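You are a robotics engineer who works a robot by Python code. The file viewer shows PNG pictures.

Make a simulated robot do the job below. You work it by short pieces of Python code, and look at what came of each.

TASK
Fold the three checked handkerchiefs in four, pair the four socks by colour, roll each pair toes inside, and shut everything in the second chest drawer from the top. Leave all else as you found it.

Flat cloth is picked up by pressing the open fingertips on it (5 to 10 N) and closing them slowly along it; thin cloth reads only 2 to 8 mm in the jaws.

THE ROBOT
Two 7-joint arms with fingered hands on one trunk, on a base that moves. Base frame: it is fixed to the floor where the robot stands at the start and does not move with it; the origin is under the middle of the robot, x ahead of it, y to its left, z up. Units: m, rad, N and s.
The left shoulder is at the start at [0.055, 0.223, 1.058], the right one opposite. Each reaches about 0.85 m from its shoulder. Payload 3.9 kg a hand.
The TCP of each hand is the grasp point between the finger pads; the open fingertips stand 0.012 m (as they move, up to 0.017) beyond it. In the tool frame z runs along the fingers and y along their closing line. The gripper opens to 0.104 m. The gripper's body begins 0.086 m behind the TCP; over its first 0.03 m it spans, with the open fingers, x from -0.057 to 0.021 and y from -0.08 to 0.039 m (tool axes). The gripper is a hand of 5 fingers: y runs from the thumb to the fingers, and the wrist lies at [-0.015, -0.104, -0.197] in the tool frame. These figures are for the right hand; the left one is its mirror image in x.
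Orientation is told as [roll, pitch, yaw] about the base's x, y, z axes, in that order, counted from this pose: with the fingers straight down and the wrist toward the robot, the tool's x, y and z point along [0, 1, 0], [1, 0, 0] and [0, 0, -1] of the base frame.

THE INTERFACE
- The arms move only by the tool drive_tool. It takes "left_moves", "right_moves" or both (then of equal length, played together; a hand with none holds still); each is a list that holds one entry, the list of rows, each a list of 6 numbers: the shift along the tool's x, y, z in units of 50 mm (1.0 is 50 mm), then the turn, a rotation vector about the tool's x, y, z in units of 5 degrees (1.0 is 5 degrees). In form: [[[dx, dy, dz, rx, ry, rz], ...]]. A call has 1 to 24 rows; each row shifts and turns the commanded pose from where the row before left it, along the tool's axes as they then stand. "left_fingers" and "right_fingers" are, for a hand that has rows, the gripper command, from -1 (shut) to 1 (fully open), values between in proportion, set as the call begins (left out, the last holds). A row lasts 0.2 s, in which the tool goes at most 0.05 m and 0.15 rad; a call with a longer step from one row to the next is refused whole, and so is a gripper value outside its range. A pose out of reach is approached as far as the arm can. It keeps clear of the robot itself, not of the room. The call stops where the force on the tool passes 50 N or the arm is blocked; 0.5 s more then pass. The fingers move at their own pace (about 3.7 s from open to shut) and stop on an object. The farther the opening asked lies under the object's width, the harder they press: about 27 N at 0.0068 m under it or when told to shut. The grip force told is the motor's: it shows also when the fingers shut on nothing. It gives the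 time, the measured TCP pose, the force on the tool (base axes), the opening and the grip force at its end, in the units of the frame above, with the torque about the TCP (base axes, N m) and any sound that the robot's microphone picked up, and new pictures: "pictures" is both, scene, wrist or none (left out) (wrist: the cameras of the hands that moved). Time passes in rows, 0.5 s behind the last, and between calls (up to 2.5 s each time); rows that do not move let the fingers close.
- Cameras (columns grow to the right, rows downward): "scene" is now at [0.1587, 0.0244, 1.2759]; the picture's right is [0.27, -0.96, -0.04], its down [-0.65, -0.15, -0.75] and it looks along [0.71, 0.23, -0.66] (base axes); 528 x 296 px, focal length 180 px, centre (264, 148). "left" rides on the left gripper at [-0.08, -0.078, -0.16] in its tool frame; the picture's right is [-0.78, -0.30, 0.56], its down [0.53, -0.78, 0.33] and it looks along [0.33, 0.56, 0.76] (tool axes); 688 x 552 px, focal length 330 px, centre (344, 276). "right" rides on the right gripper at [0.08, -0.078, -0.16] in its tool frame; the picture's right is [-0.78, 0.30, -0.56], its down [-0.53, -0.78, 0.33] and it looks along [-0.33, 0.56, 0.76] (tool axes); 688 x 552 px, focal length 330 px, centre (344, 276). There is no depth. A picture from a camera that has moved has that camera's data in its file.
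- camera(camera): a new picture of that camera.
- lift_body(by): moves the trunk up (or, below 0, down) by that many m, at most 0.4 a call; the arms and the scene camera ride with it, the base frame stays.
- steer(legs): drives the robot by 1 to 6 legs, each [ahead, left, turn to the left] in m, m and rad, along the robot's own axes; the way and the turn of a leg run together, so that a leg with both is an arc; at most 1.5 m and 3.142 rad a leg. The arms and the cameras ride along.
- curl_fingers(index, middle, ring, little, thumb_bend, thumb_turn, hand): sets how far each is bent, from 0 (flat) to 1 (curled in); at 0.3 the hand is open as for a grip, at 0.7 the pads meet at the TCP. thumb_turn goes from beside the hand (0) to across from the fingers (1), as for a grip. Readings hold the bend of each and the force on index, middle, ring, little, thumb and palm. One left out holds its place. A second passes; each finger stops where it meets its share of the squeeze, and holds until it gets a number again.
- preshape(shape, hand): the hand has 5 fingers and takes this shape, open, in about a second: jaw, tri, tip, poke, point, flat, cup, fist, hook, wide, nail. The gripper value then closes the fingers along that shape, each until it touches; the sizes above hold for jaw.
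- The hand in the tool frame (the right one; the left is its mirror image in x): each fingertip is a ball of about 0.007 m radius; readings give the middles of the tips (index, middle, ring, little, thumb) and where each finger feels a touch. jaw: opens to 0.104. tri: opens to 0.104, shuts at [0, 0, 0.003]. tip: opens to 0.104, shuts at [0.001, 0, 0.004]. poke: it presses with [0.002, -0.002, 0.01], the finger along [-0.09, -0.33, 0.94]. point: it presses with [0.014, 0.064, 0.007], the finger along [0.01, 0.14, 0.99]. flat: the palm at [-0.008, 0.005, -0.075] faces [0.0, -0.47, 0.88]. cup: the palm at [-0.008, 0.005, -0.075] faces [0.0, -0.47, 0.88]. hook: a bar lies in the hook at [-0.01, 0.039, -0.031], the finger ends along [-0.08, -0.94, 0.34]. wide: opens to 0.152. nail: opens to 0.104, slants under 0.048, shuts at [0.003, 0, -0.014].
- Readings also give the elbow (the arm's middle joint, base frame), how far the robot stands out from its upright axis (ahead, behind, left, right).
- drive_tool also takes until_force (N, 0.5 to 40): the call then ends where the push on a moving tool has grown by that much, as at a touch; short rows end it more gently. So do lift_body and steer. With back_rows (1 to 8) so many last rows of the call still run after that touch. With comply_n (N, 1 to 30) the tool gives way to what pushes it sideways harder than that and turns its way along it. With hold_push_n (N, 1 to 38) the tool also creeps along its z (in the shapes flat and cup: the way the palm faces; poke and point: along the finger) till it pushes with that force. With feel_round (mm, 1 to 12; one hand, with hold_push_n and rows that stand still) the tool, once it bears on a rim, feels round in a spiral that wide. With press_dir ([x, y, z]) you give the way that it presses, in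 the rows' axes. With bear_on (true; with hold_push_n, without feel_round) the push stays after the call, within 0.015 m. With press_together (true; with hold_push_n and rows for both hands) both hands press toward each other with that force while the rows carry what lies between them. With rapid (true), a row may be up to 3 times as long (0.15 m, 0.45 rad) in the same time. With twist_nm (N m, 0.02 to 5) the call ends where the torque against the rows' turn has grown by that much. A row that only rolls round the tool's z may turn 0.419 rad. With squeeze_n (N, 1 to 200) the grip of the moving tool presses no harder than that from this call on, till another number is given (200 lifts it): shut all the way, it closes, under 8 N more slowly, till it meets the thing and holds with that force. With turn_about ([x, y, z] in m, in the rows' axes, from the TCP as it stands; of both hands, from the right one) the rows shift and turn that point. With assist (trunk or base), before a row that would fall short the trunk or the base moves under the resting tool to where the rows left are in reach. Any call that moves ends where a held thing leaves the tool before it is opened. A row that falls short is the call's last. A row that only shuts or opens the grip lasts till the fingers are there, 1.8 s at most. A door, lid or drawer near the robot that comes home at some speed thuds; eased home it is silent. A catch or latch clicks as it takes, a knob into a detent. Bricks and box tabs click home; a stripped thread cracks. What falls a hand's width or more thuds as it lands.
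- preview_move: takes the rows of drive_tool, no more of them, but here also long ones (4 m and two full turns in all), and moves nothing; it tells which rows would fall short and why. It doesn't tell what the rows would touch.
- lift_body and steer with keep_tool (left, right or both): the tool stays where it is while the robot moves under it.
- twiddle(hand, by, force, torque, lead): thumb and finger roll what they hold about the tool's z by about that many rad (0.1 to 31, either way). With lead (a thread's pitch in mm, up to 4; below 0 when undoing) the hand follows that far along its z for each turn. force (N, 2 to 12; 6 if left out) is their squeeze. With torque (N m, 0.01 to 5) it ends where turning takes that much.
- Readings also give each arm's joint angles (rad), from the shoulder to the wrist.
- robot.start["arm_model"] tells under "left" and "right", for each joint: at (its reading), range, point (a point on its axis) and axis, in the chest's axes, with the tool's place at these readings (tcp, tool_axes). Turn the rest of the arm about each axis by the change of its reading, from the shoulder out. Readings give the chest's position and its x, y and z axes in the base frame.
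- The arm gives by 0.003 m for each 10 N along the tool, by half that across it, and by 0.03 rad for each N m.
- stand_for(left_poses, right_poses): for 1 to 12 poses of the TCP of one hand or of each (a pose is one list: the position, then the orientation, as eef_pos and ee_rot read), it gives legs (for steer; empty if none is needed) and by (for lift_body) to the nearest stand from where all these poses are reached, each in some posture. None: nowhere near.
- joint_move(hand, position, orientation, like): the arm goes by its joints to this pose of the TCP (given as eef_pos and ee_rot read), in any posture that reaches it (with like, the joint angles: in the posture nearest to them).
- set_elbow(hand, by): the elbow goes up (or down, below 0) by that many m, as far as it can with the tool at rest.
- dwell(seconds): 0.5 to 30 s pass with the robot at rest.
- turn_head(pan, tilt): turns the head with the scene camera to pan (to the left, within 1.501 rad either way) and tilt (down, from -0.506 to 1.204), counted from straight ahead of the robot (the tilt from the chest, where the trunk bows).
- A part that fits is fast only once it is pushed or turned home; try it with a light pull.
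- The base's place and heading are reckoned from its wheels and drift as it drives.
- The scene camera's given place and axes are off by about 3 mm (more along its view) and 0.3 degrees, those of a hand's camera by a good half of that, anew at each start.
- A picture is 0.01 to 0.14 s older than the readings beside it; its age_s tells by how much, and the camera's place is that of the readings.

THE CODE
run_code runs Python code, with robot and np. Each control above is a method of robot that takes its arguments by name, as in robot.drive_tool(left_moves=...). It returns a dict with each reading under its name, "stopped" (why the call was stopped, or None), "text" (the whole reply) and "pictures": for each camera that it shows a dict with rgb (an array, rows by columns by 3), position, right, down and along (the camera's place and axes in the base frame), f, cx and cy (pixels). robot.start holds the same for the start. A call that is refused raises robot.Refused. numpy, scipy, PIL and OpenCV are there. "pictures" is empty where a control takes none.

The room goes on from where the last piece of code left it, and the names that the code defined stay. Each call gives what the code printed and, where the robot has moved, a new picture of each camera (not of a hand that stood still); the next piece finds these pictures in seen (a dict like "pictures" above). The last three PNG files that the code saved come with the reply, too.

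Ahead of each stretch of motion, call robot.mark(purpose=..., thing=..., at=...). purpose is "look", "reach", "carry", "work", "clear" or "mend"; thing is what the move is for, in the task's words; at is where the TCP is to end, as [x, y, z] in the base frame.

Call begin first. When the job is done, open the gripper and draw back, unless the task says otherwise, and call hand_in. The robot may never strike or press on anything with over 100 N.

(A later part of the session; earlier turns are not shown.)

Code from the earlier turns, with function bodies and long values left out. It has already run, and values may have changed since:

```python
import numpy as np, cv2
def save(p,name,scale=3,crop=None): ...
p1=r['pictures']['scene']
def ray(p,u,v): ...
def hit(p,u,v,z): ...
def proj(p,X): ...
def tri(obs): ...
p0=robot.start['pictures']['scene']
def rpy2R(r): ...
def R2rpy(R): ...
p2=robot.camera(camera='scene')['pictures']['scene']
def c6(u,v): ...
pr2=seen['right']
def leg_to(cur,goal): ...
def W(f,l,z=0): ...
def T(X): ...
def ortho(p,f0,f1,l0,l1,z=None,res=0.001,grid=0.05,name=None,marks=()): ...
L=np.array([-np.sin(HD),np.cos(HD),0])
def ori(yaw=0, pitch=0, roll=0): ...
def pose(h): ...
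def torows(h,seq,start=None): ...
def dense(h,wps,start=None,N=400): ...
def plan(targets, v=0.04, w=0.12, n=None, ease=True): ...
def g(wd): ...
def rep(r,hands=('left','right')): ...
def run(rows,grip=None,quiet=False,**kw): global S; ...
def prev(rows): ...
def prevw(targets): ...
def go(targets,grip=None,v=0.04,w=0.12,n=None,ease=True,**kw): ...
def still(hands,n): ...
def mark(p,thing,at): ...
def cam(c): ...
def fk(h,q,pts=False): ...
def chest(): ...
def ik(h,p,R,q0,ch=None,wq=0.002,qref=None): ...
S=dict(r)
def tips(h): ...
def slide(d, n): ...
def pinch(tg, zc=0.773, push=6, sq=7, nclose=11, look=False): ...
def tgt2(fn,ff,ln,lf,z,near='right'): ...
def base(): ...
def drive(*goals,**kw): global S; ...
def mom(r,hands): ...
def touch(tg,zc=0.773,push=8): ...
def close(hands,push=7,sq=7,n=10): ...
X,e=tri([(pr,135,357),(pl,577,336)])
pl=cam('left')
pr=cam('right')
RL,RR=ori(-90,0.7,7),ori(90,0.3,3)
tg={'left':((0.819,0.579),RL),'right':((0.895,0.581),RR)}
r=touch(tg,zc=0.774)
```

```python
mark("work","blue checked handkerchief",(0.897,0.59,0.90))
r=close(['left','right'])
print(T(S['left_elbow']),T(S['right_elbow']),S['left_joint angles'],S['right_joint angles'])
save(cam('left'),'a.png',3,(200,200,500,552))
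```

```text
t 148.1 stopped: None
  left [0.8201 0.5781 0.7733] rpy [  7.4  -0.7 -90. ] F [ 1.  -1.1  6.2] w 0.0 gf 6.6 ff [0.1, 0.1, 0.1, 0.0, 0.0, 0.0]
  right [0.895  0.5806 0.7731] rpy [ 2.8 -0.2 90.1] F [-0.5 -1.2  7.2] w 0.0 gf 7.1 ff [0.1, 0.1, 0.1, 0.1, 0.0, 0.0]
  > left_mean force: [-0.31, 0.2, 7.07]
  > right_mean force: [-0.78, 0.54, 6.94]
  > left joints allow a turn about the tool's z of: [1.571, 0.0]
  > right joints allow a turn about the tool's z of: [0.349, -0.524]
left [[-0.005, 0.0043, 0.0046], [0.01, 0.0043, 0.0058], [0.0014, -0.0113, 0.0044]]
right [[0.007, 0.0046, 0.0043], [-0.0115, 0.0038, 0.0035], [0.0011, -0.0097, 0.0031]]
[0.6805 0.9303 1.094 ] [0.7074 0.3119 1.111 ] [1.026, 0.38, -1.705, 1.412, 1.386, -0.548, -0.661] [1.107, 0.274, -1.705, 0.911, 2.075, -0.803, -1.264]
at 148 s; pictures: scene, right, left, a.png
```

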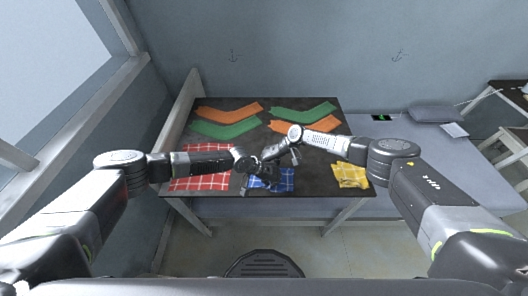

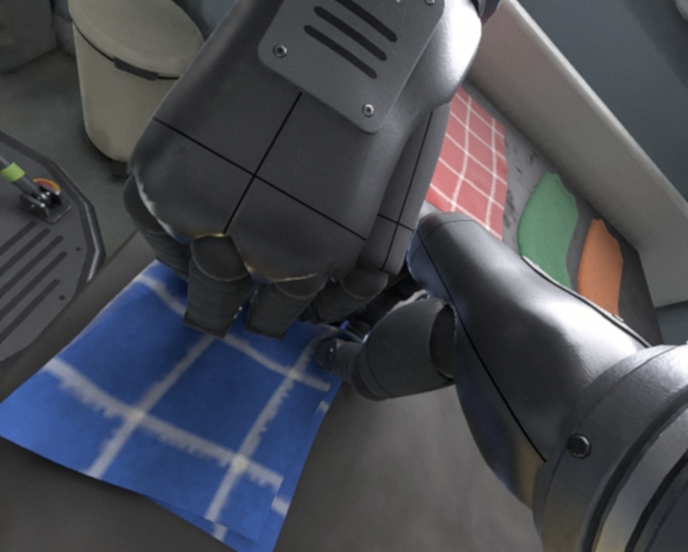

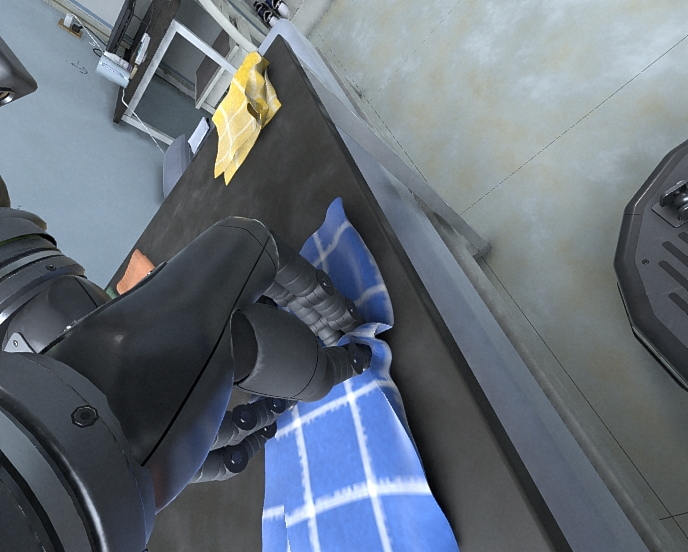

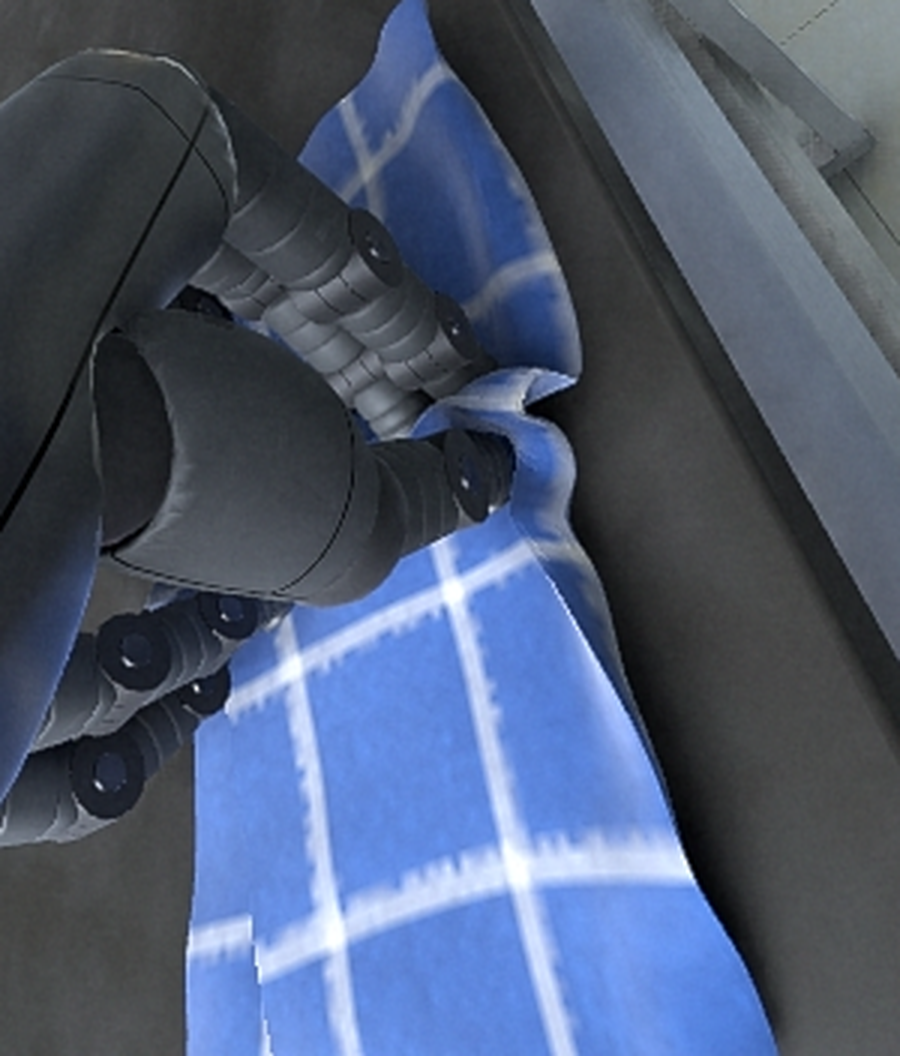

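```python
r=go({'left':[((0.820,0.580,0.81),RL),((0.824,0.59,0.90),RL)],'right':[((0.896,0.581,0.81),RR),((0.899,0.59,0.90),RR)]},v=0.016)
save(cam('left'),'a.png',3,(200,250,500,552))
```

```text
t 150.4 stopped: None
  left [0.8244 0.5905 0.8968] rpy [  6.7  -0.5 -90. ] F [ 0.2 -0.1  0.1] w 0.0 gf 6.7 ff [0.0, 0.0, 0.0, 0.0, 0.0, 0.0]
  right [0.8981 0.5901 0.8964] rpy [ 3.  -0.1 90.2] F [0.1 0.1 0. ] w 0.0 gf 7.0 ff [0.1, 0.0, 0.0, 0.0, 0.0, 0.0]
  > left joints allow a turn about the tool's z of: [1.571, -2.094]
  > right joints allow a turn about the tool's z of: [0.349, -1.047]
at 151 s; pictures: scene, right, left, a.png
```

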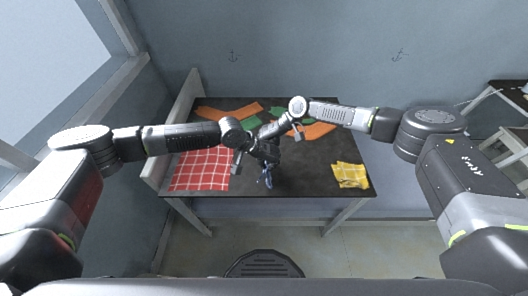

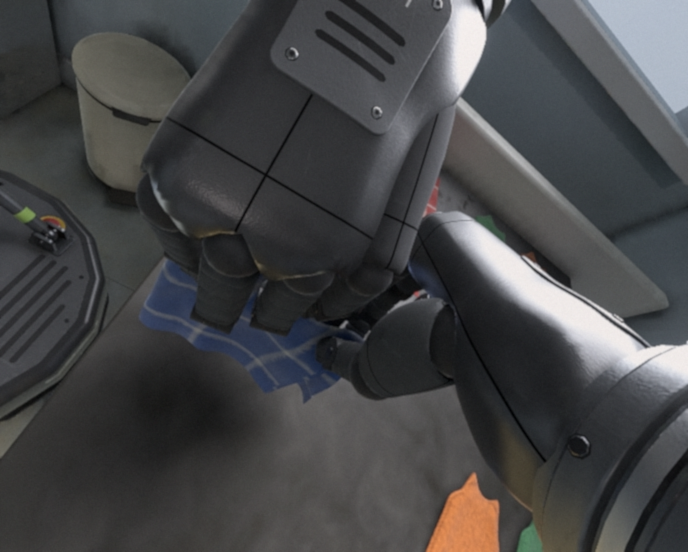

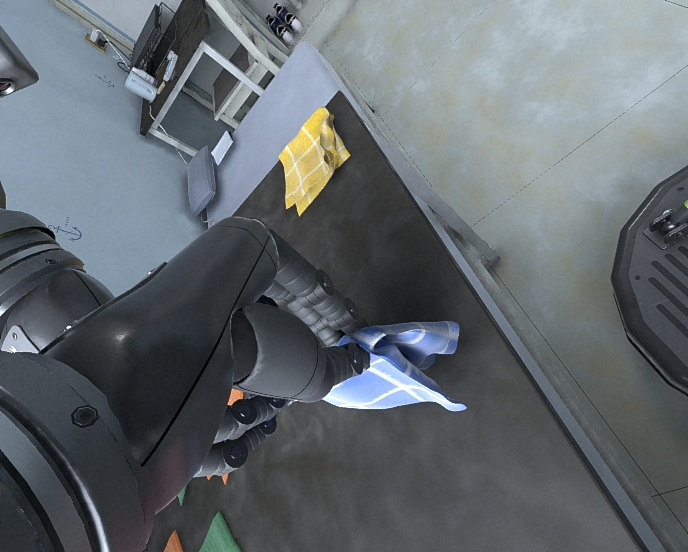

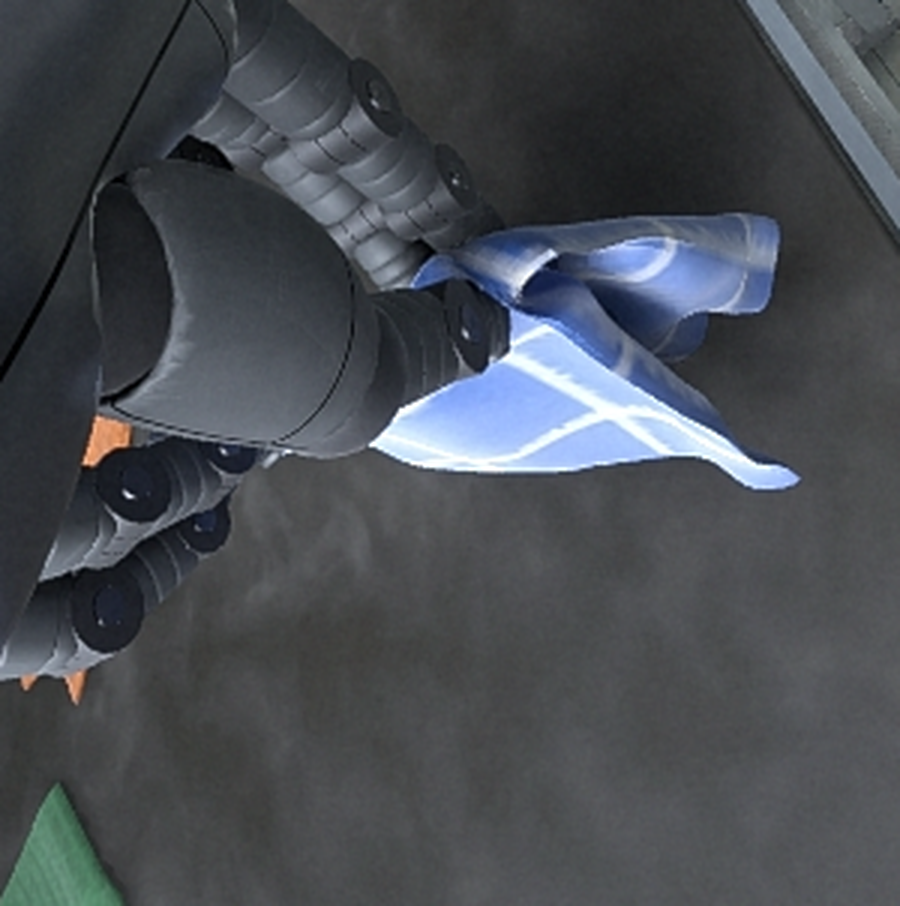

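```python
mark("work","blue checked handkerchief",(0.90,0.465,0.782))
t={'left':[((0.826,0.567,0.872),RL),((0.826,0.515,0.817),ori(-90,-5,7)),((0.826,0.466,0.782),ori(-90,-8,7))],'right':[((0.901,0.567,0.872),RR),((0.901,0.515,0.817),ori(90,8,3)),((0.901,0.466,0.782),ori(90,12,3))]}
o=prevw(t)
if 'every row' in o['text']:
    r=go(t,v=0.014)
    mark("clear","blue checked handkerchief",(0.92,0.5,0.87))
    r=run(still(['left','right'],2),grip={'left':0.022,'right':0.022},quiet=True)
    r=go({'left':[((0.824,0.462,0.82),ori(-90,-5,8)),((0.84,0.60,0.86),ori(-70,0,5)),((0.91,0.80,0.87),ori(-12))],'right':[((0.903,0.458,0.82),ori(90,10,3)),((0.915,0.47,0.86),ori(70,5,2)),((0.91,0.57,0.87),ori(12))]},v=0.035,w=0.14)
    pl=cam('left');pr=cam('right');ps=cam('scene')
    ortho(pr,0.76,1.1,0.4,1.05,res=0.0007,name='a.png');ortho(ps,0.7,1.5,0.05,1.15,name='c.png')
```

```text
3 rows: every row is in reach
left fingertips at the last pose, as now bent (base frame): [[0.287, -0.897, 0.777], [0.283, -0.914, 0.778], [0.283, -0.929, 0.785], [0.277, -0.943, 0.799], [0.3, -0.907, 0.78]]
right fingertips at the last pose, as now bent (base frame): [[0.281, -0.971, 0.779], [0.278, -0.989, 0.778], [0.269, -1.004, 0.779], [0.265, -1.02, 0.791], [0.266, -0.974, 0.776]]
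t 154.6 stopped: None
  left [0.8256 0.4656 0.7818] rpy [  7.1   7.7 -90. ] F [0.5 0.1 0.4] w 0.0 gf 7.6 ff [0.0, 0.0, 0.0, 0.0, 0.0, 0.0]
  right [0.9008 0.4662 0.7811] rpy [  3.1 -12.2  90. ] F [-0.7  0.2  1. ] w 0.0 gf 7.4 ff [0.1, 0.0, 0.0, 0.0, 0.1, 0.1]
  > left joints allow a turn about the tool's z of: [0.698, -1.745]
  > right joints allow a turn about the tool's z of: [0.873, -0.349]
t 160.0 stopped: None
  left [0.9094 0.8002 0.8724] rpy [  0.5   0.2 -11.7] F [ 0.3 -0.   0.3] w 0.0197 gf 0.0 ff [0.0, 0.1, 0.0, 0.0, 0.0, 0.1]
  right [0.91   0.5697 0.8698] rpy [ 0.  -0.1 11.9] F [0.3 0.2 0.1] w 0.0219 gf 0.0 ff [0.0, 0.0, 0.1, 0.1, 0.0, 0.1]
  > left joints allow a turn about the tool's z of: [3.142, -2.618]
  > right joints allow a turn about the tool's z of: [2.269, -0.698]
at 160 s; pictures: scene, right, left, a.png, c.png
```

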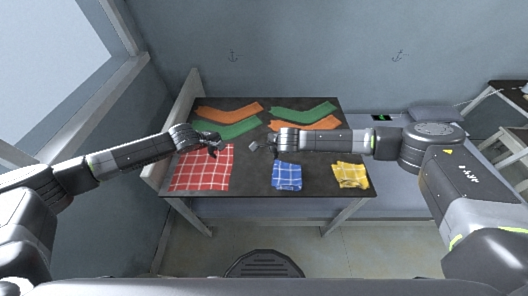

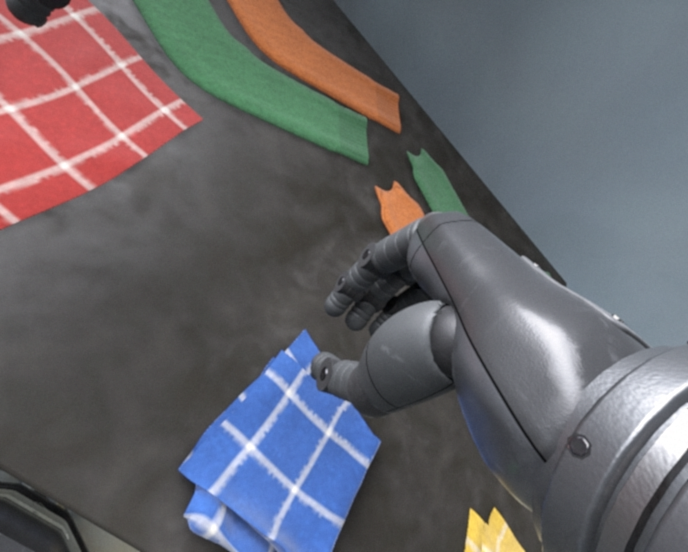

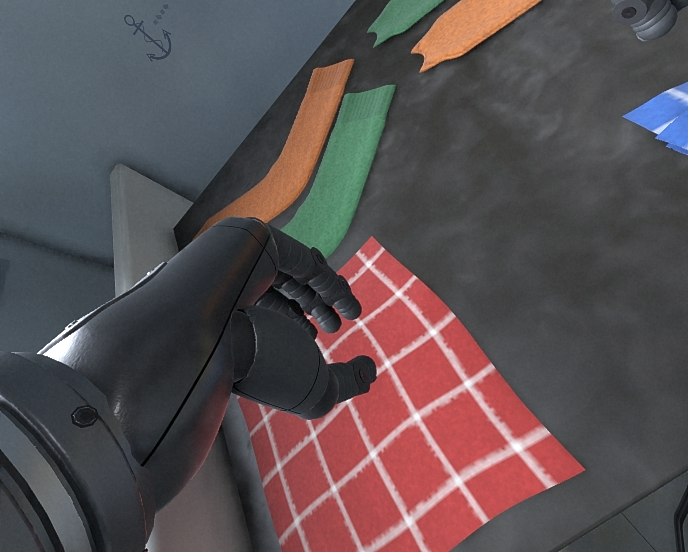

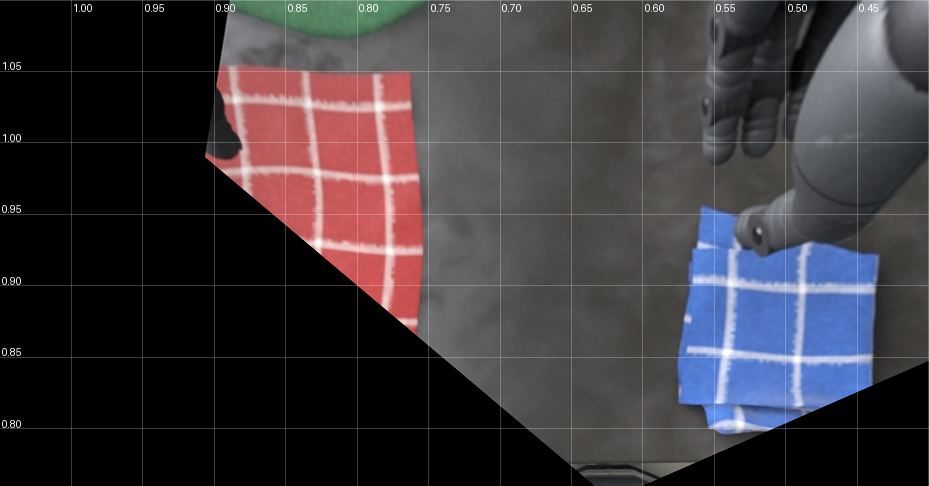

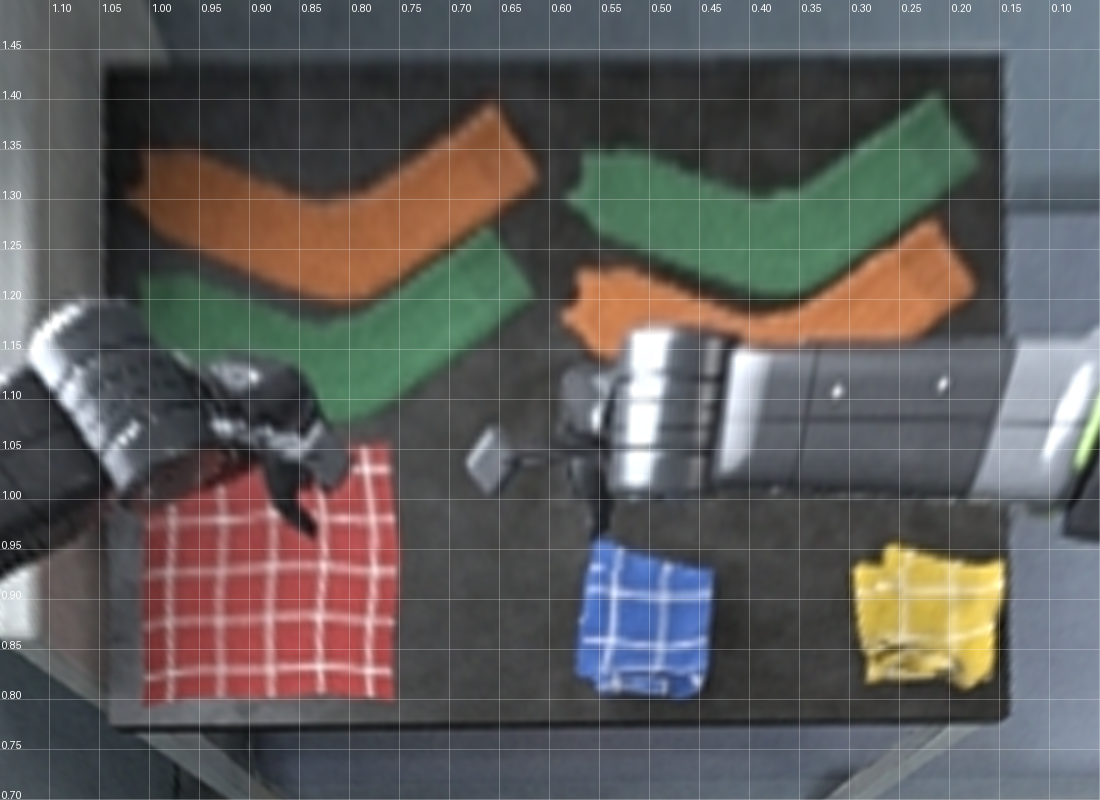

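```python
print('elbows',T(S['left_elbow']),T(S['right_elbow']),S['stands out'],S['left_joint angles'],S['right_joint angles'])
print('headboard near top',[ (T(x[0]),x[1]) for x in [tri([(p1,*c6(85,200)),(p2,*c6(112,462)),(ps,146,179)])]])
print('headboard far top',[ (T(x[0]),x[1]) for x in [tri([(p1,*c6(487,120)),(p2,*c6(472,287)),(ps,198,69),(pl,124,166)])]])
print('sill end',[ (T(x[0]),x[1]) for x in [tri([(p1,749/3,240/3),(p2,742/3,340/3),(ps,147,57)])]])
print('sill near end',[ (T(x[0]),x[1]) for x in [tri([(p0,1172/3,163/3),(p2,75/3,560/3),(pr2,521,29)])]])
print('chest top corner',[ (T(x[0]),x[1]) for x in [tri([(p0,1245/3,322/3),(p1,162/3,440/3),(p2,274/3,667/3),(pr2,487,185)])]])
print('bin',T(hit(p2,570/3,798/3,0)),T(hit(p2,490/3,828/3,0)),T(hit(p2,580/3,770/3,0)))
save(ps,'a.png',3)
ortho(pl,0.76,1.12,0.72,1.1,res=0.0005,name='b.png')
```

```text
elbows [0.6116 1.056  1.13  ] [0.7109 0.2606 1.16  ] [0.56, 0.32, 0.53, 0.41] [0.979, 0.836, -1.37, 1.756, 0.634, -0.951, 0.902] [1.258, 0.436, -1.758, 1.646, 0.586, -1.051, 1.354]
headboard near top [(array([0.8142, 1.0183, 0.8697]), [array([-1.9,  0.1]), array([-2.6, -0.2]), array([ 8.1, -4.8])])]
headboard far top [(array([1.7855, 1.1001, 0.7893]), [array([-2.7,  1.4]), array([-1.4, -0.2]), array([ 0.7, -3.9]), array([ 7.4, -8.5])])]
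sill end [(array([1.574 , 1.2576, 0.98  ]), [array([-2.5,  1.2]), array([-2.6,  0.4]), array([ 7.4, -5.7])])]
sill near end [(array([0.0412, 1.2564, 1.0068]), [array([-1.5,  1.8]), array([-1.5, -0.3]), array([4.4, 0.5])])]
chest top corner [(array([0.1353, 0.8648, 0.9475]), [array([-1.6,  1.3]), array([-1.1,  0.3]), array([-1., -1.]), array([3.1, 3.5])])]
bin [0.5061 1.0287 0.    ] [0.346 1.137 0.   ] [0.5708 1.0708 0.    ]
at 160 s; pictures: a.png, b.png
```

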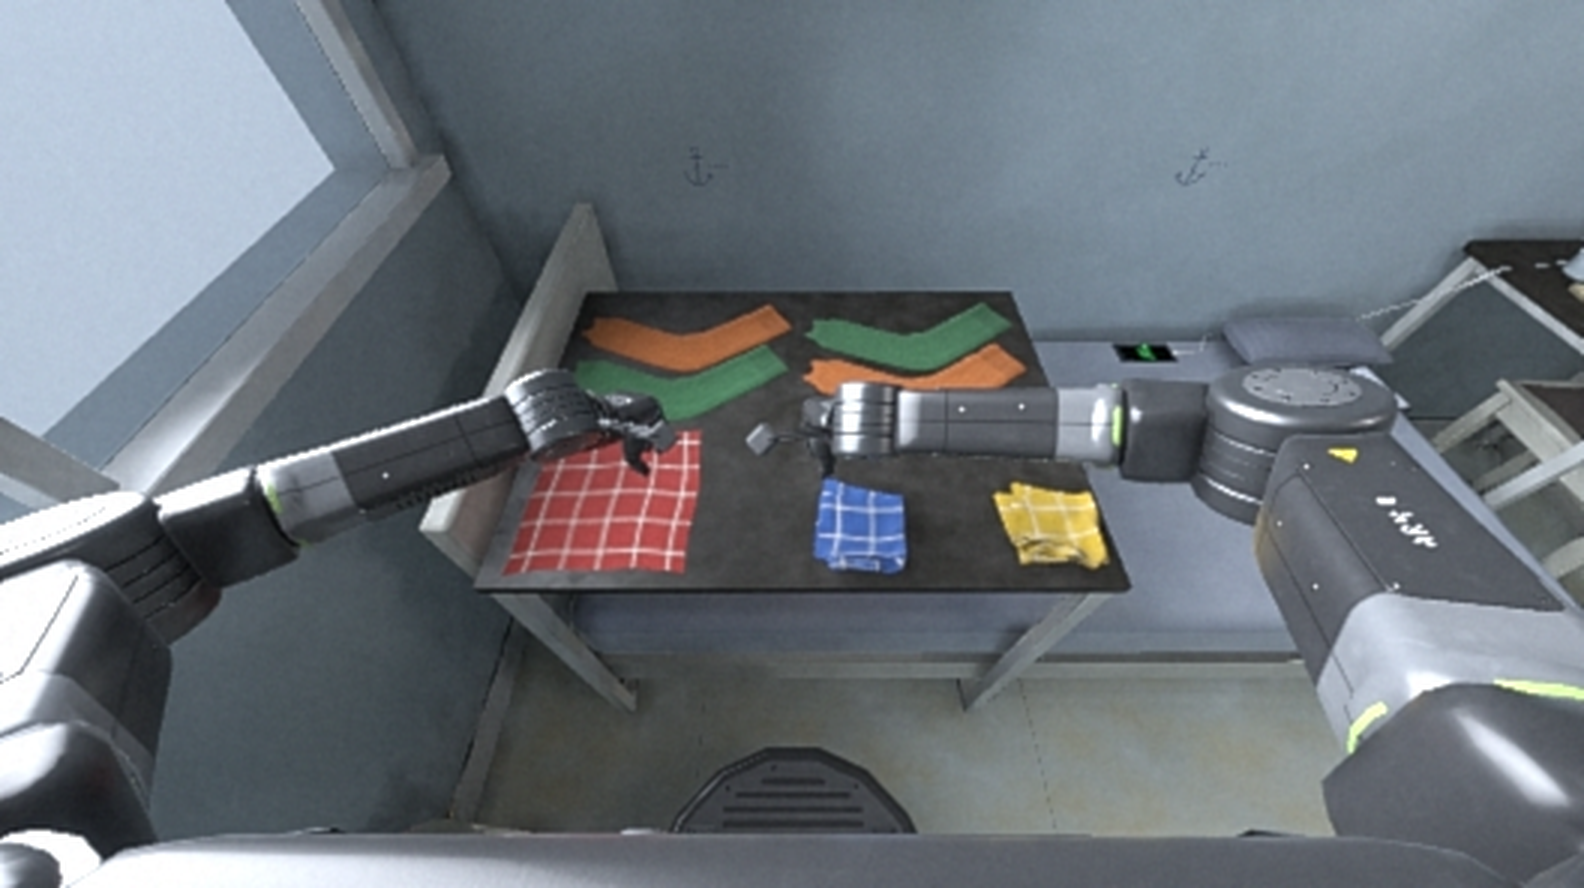

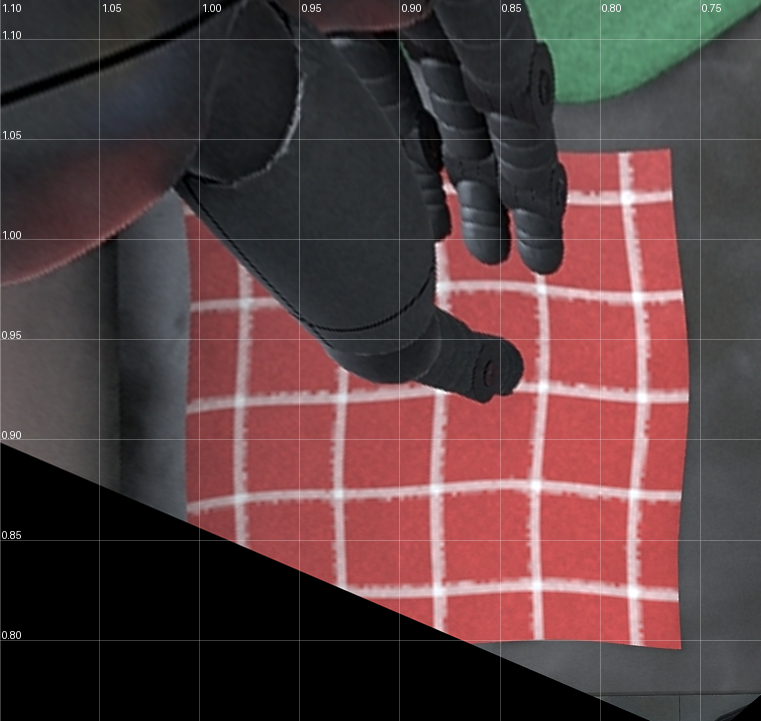

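```python
def hitl(p,u,v,l):
    d=ray(p,u,v);o=np.array(p['position']);t=(l-o@L)/(d@L);return T(o+t*d)
print(hitl(ps,440/3,533/3,1.045),hitl(ps,592/3,206/3,1.045),hitl(pl,124,166,1.045))
prevw({'left':[((0.92,0.975,0.80),ori(0)),((0.92,0.975,0.773),ori(0)),((0.945,0.92,0.90),ori(-8,15)),((0.816,0.915,0.783),ori(-10,30))],'right':[((0.922,0.782,0.80),ori(20)),((0.922,0.782,0.773),ori(20)),((0.945,0.728,0.90),ori(14,15)),((0.816,0.722,0.783),ori(12,30))]})
RRn,RLf=ori(90,0.7,-7),ori(-90,0.3,-3)
prevw({'right':[((0.82,0.72,0.83),ori(60)),((0.82,0.82,0.773),RRn),((0.82,0.83,0.90),RRn),((0.82,0.70,0.78),RRn)],'left':[((0.88,0.92,0.83),ori(-60)),((0.895,0.82,0.773),RLf),((0.895,0.83,0.90),RLf),((0.895,0.70,0.78),RLf)]})
```

```text
[0.803 1.045 0.863] [1.5988 1.045  0.8618] [1.5737 1.045  0.8437]
4 rows: every row is in reach
left fingertips at the last pose, as now bent (base frame): [[0.718, -0.999, 0.788], [0.734, -1.006, 0.788], [0.75, -1.011, 0.792], [0.765, -1.012, 0.803], [0.736, -0.971, 0.77]]
right fingertips at the last pose, as now bent (base frame): [[0.548, -0.963, 0.79], [0.531, -0.963, 0.79], [0.515, -0.962, 0.794], [0.5, -0.958, 0.805], [0.542, -0.931, 0.772]]
4 rows: every row is in reach
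left fingertips at the last pose, as now bent (base frame): [[0.487, -1.009, 0.776], [0.483, -1.025, 0.776], [0.479, -1.042, 0.779], [0.474, -1.056, 0.79], [0.522, -1.022, 0.777]]
right fingertips at the last pose, as now bent (base frame): [[0.538, -0.943, 0.777], [0.535, -0.96, 0.779], [0.532, -0.975, 0.785], [0.532, -0.989, 0.798], [0.501, -0.942, 0.778]]
at 160 s; pictures: scene
```

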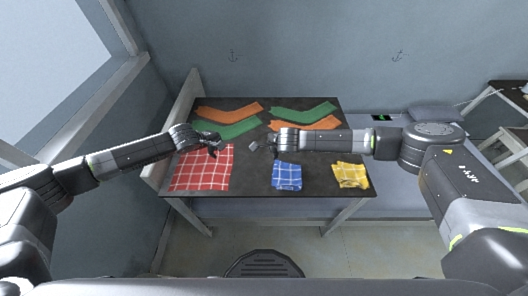

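```python
mark("reach","red checked handkerchief",(0.924,0.786,0.773))
tg={'left':((0.921,0.973),ori(0)),'right':((0.925,0.786),ori(20))}
r=go({'left':[((0.918,0.955,0.83),ori(-1)),((0.921,0.973,0.785),ori(0))],'right':[((0.922,0.755,0.83),ori(20)),((0.925,0.786,0.785),ori(20))]},grip={'left':0.05,'right':0.05},v=0.03);mom(r,tg)
pl=cam('left');pr=cam('right')
ortho(pl,0.76,1.12,0.72,1.1,res=0.0006,name='a.png',marks=tips('left')[[0,1,4]]);ortho(pr,0.76,1.12,0.72,1.1,res=0.0006,name='b.png',marks=tips('right')[[0,1,4]])
r=touch(tg)
```

```text
t 163.3 stopped: None
  left [0.9215 0.9721 0.7837] rpy [-0.3 -0.2 -0.2] F [0.4 0.1 0.4] w 0.0466 gf 0.0 ff [0.1, 0.1, 0.0, 0.0, 0.1, 0.0]
  right [0.925  0.7865 0.7859] rpy [ 0.3  0.  19.8] F [0.3 0.3 0.2] w 0.0486 gf 0.0 ff [0.0, 0.1, 0.0, 0.0, 0.1, 0.0]
  > left joints allow a turn about the tool's z of: [0.175, -2.269]
  > right joints allow a turn about the tool's z of: [0.175, -0.524]
  left Fz 0.4 M tool [ 0.08  0.01 -0.  ] tip z [0.7793 0.7795 0.7837 0.795  0.7804]
  right Fz 0.2 M tool [ 0.07 -0.04 -0.02] tip z [0.782  0.782  0.7854 0.7982 0.7836]
t 164.7 stopped: None
  left [0.9219 0.973  0.7717] rpy [ 0.  -0.3 -0.2] F [ 0.6 -0.6  9. ] w 0.05 gf 0.2 ff [0.0, 0.0, 0.0, 0.1, 3.4, 0.0]
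  right [0.9258 0.786  0.7723] rpy [-0.3 -0.2 20.4] F [ 0.7 -1.1  8.6] w 0.0498 gf 0.0 ff [0.1, 0.0, 0.0, 0.0, 0.0, 0.1]
  > left_mean force: [-0.34, -0.25, 8.75]
  > left_touch: [-, -, -, -, [-0.0044, -0.0357, 0.0122]]
  > right_mean force: [-1.36, -0.87, 10.16]
  > left joints allow a turn about the tool's z of: [0.175, -2.094]
  > right joints allow a turn about the tool's z of: [0.0, -0.349]
  left Fz 9.0 M tool [ 0.24  0.01 -0.02] tip z [0.7674 0.7677 0.7719 0.7833 0.768 ]
  right Fz 8.6 M tool [-0.04 -0.02 -0.04] tip z [0.7685 0.7687 0.7722 0.7852 0.7699]
at 165 s; pictures: scene, right, left, a.png, b.png
```

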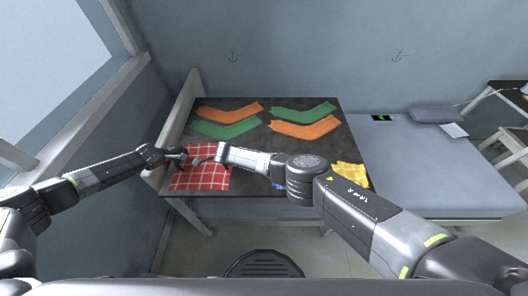

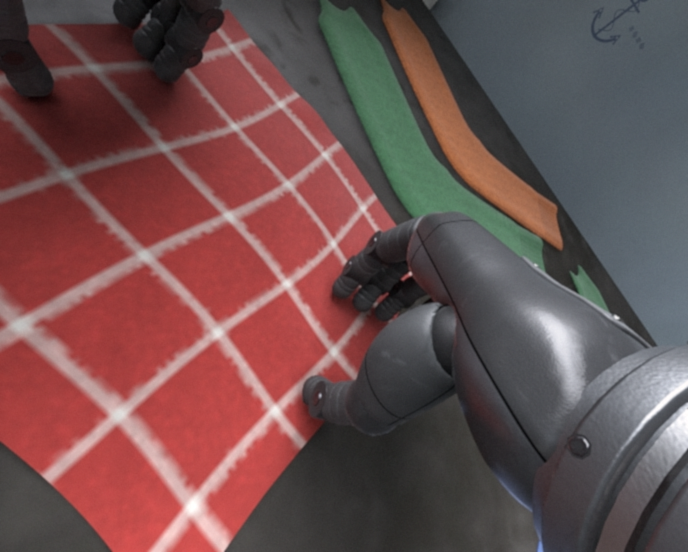

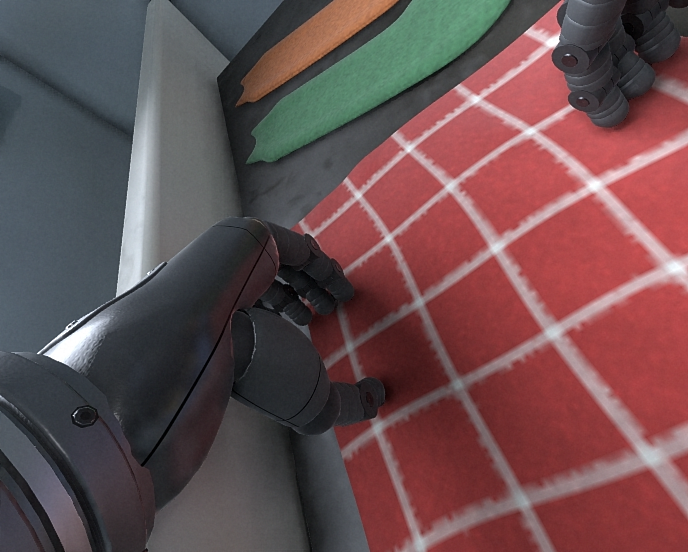

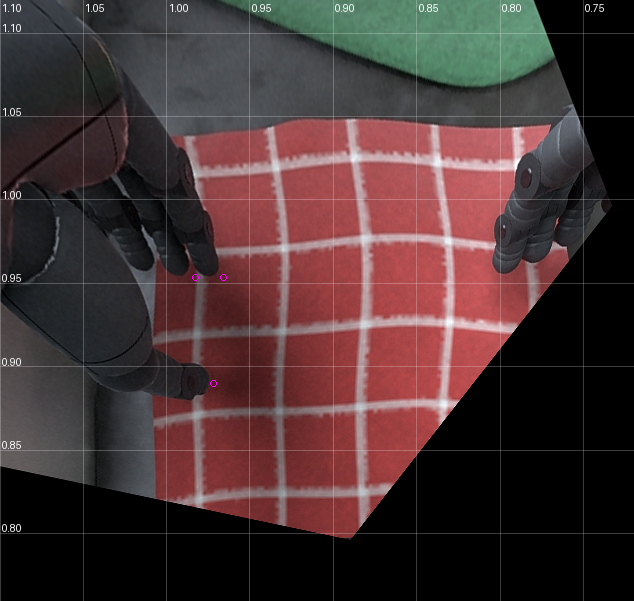

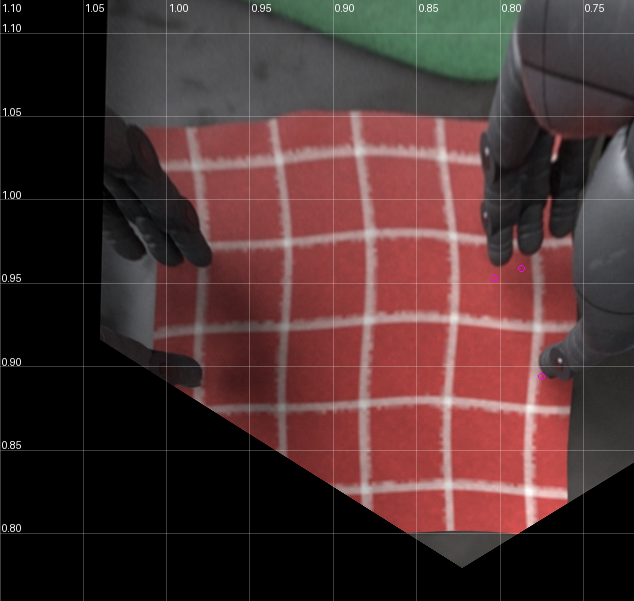

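```python
def close(hands,push=7,sq=7,n=10,dp=None):
    rows=still(hands,n)
    for h,a in (dp or {}).items(): rows[h][0]=[0.,0.,0.,-a/5,0.,0.]
    r=run(rows,grip={h:0 for h in hands},hold_push_n=push,squeeze_n=sq)
    for h in hands: print(h,np.array(S[h+'_fingertips'])[[0,1,4]].tolist())
    return r
mark("work","red checked handkerchief",(0.945,0.73,0.90))
r=close(['left','right'],dp={'left':-0.6})
```

```text
t 167.2 stopped: None
  left [0.9227 0.9727 0.7728] rpy [-0.1  0.4  0.2] F [ 1.3 -0.5  7.9] w 0.0 gf 7.0 ff [0.1, 0.0, 0.0, 0.0, 2.5, 0.0]
  right [0.9239 0.787  0.7735] rpy [-0.1  0.2 20.4] F [-0.3 -0.1  6.8] w 0.0 gf 6.7 ff [0.0, 0.0, 0.0, 0.0, 0.1, 0.1]
  > left_mean force: [-0.79, -1.42, 7.51]
  > left_touch: [-, -, -, -, [-0.0028, -0.0137, 0.0125]]
  > right_mean force: [0.36, -0.13, 7.4]
  > left joints allow a turn about the tool's z of: [0.175, -2.094]
  > right joints allow a turn about the tool's z of: [0.0, -0.349]
left [[-0.0054, 0.0027, 0.0039], [0.0104, 0.0025, 0.0048], [0.0, -0.0092, 0.0037]]
right [[0.006, 0.0036, 0.0052], [-0.0103, 0.0041, 0.0055], [-0.0002, -0.0102, 0.0039]]
at 167 s; pictures: scene, right, left
```

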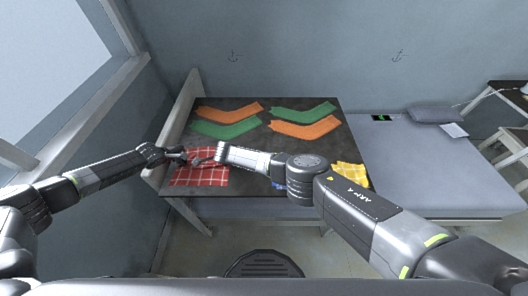

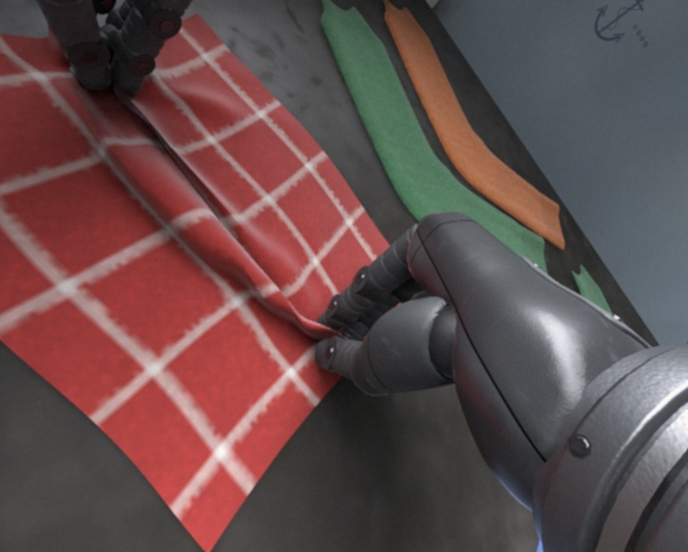

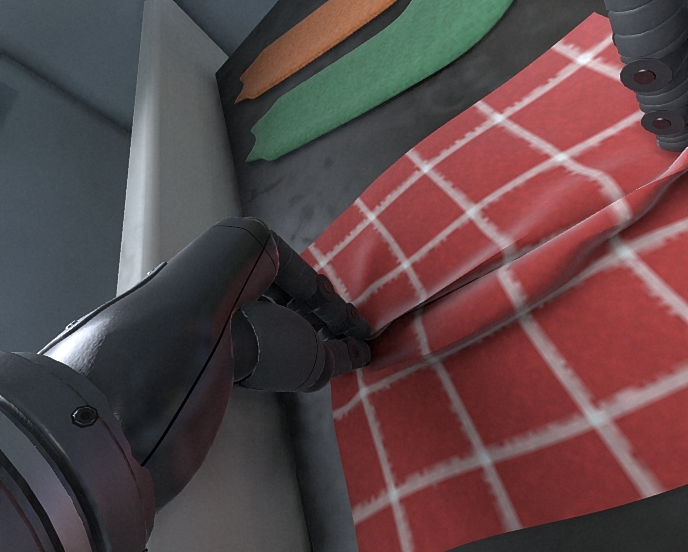

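```python
r=go({'left':[((0.923,0.968,0.815),ori(0))],'right':[((0.925,0.783,0.815),ori(20))]},v=0.012)
```

```text
t 168.8 stopped: None
  left [0.9212 0.9684 0.8109] rpy [-0.1  0.4 -0.3] F [ 0.6 -1.7 -0.2] w 0.0 gf 6.9 ff [0.0, 0.0, 0.0, 0.0, 0.0, 0.1]
  right [0.9266 0.7809 0.811 ] rpy [-0.  -0.3 19.8] F [0.  1.8 0.2] w 0.0 gf 6.8 ff [0.0, 0.0, 0.1, 0.1, 0.0, 0.0]
  > left joints allow a turn about the tool's z of: [0.175, -2.443]
  > right joints allow a turn about the tool's z of: [0.349, -0.524]
at 169 s; pictures: scene, right, left
```

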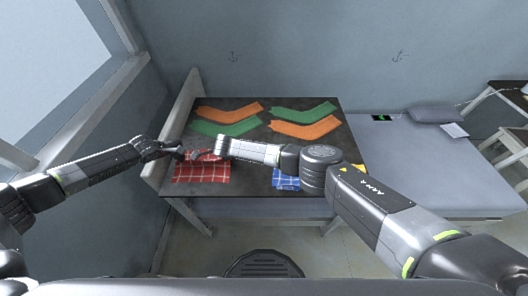

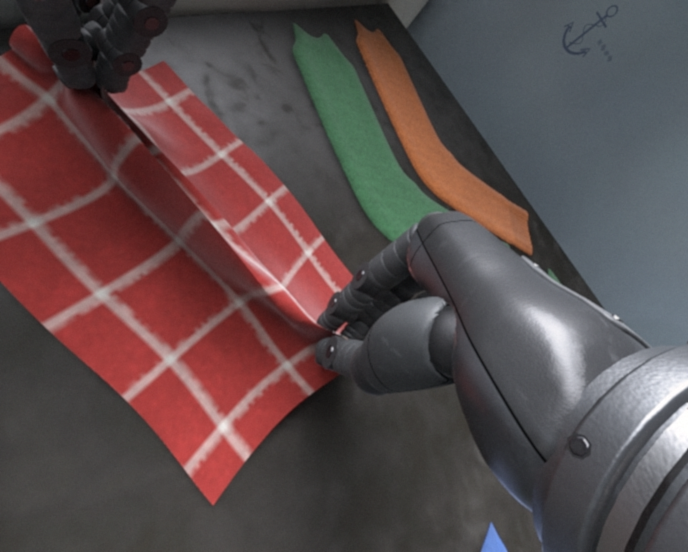

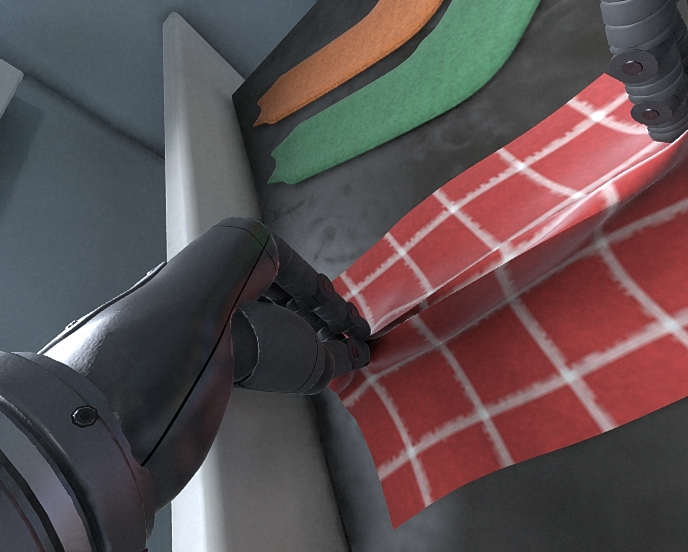

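```python
r=go({'left':[((0.935,0.945,0.87),ori(-4,8)),((0.95,0.915,0.903),ori(-9,15))],'right':[((0.937,0.759,0.87),ori(18,8)),((0.95,0.729,0.903),ori(15,15))]},v=0.016)
```

```text
t 171.3 stopped: None
  left [0.95   0.9143 0.903 ] rpy [ -0.  -14.9  -9. ] F [-0.4 -0.5 -0.2] w 0.0 gf 7.4 ff [0.0, 0.0, 0.1, 0.0, 0.0, 0.0]
  right [0.9491 0.7296 0.9036] rpy [ -0.2 -15.1  15.1] F [ 0.1  0.5 -0.1] w 0.0 gf 6.6 ff [0.1, 0.0, 0.0, 0.0, 0.0, 0.1]
  > left joints allow a turn about the tool's z of: [0.349, -2.793]
  > right joints allow a turn about the tool's z of: [1.047, -0.873]
at 171 s; pictures: scene, right, left
```

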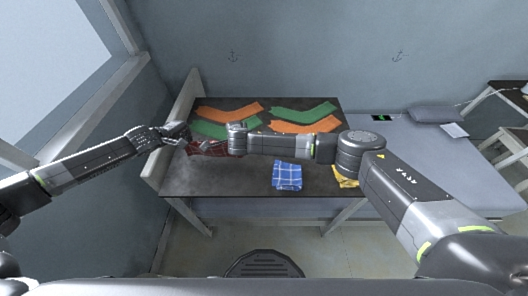

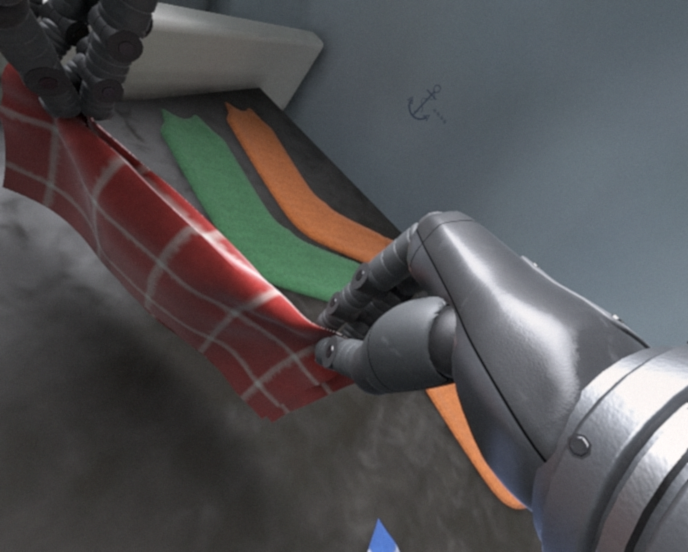

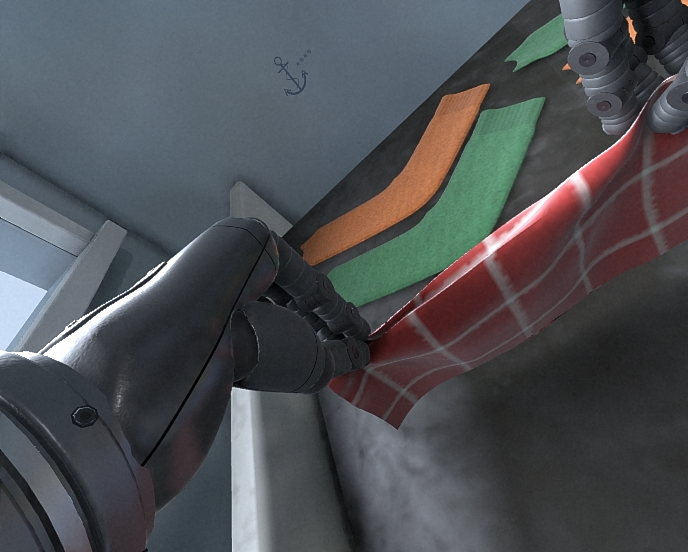

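```python
mark("work","red checked handkerchief",(0.818,0.72,0.783))
r=go({'left':[((0.922,0.908,0.876),ori(-10,20)),((0.864,0.906,0.817),ori(-11,28)),((0.82,0.906,0.783),ori(-12,30))],'right':[((0.922,0.722,0.876),ori(14,20)),((0.864,0.720,0.817),ori(13,28)),((0.82,0.720,0.783),ori(13,30))]},v=0.014)
mark("clear","red checked handkerchief",(0.80,0.71,0.84))
r=run(still(['left','right'],2),grip={'left':0.022,'right':0.022},quiet=True)
r=go({'left':[((0.804,0.908,0.805),ori(-12,30)),((0.812,0.912,0.84),ori(-22,18))],'right':[((0.804,0.718,0.805),ori(13,30)),((0.802,0.712,0.84),ori(22,18))]},v=0.02)
pl=cam('left');pr=cam('right');ps=cam('scene')
ortho(pl,0.76,1.0,0.64,1.0,res=0.0005,name='a.png');ortho(pr,0.76,1.0,0.64,1.0,res=0.0005,name='b.png')
```

```text
t 175.3 stopped: None
  left [0.8204 0.9059 0.7824] rpy [  0.6 -30.2 -12. ] F [-1.2 -0.7 -0.3] w 0.0 gf 6.8 ff [0.1, 0.0, 0.2, 0.0, 0.0, 0.0]
  right [0.8197 0.7198 0.7831] rpy [  0.  -29.6  13.1] F [0.3 0.6 0.2] w 0.0 gf 6.9 ff [0.1, 0.1, 0.1, 0.0, 0.0, 0.0]
  > left joints allow a turn about the tool's z of: [4.538, -5.411]
  > right joints allow a turn about the tool's z of: [0.873, -2.967]
t 178.0 stopped: None
  left [0.8125 0.9127 0.8403] rpy [ -0.2 -18.  -22.3] F [-0.6  0.1 -0.2] w 0.0207 gf 0.1 ff [0.0, 0.0, 0.0, 0.1, 0.0, 0.0]
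  right [0.8027 0.7126 0.8401] rpy [  0.  -18.2  21.9] F [0.2 0.1 0.1] w 0.0228 gf 0.0 ff [0.1, 0.1, 0.1, 0.0, 0.1, 0.0]
  > left joints allow a turn about the tool's z of: [4.887, -2.793]
  > right joints allow a turn about the tool's z of: [1.396, -2.793]
at 178 s; pictures: scene, right, left, a.png, b.png
```

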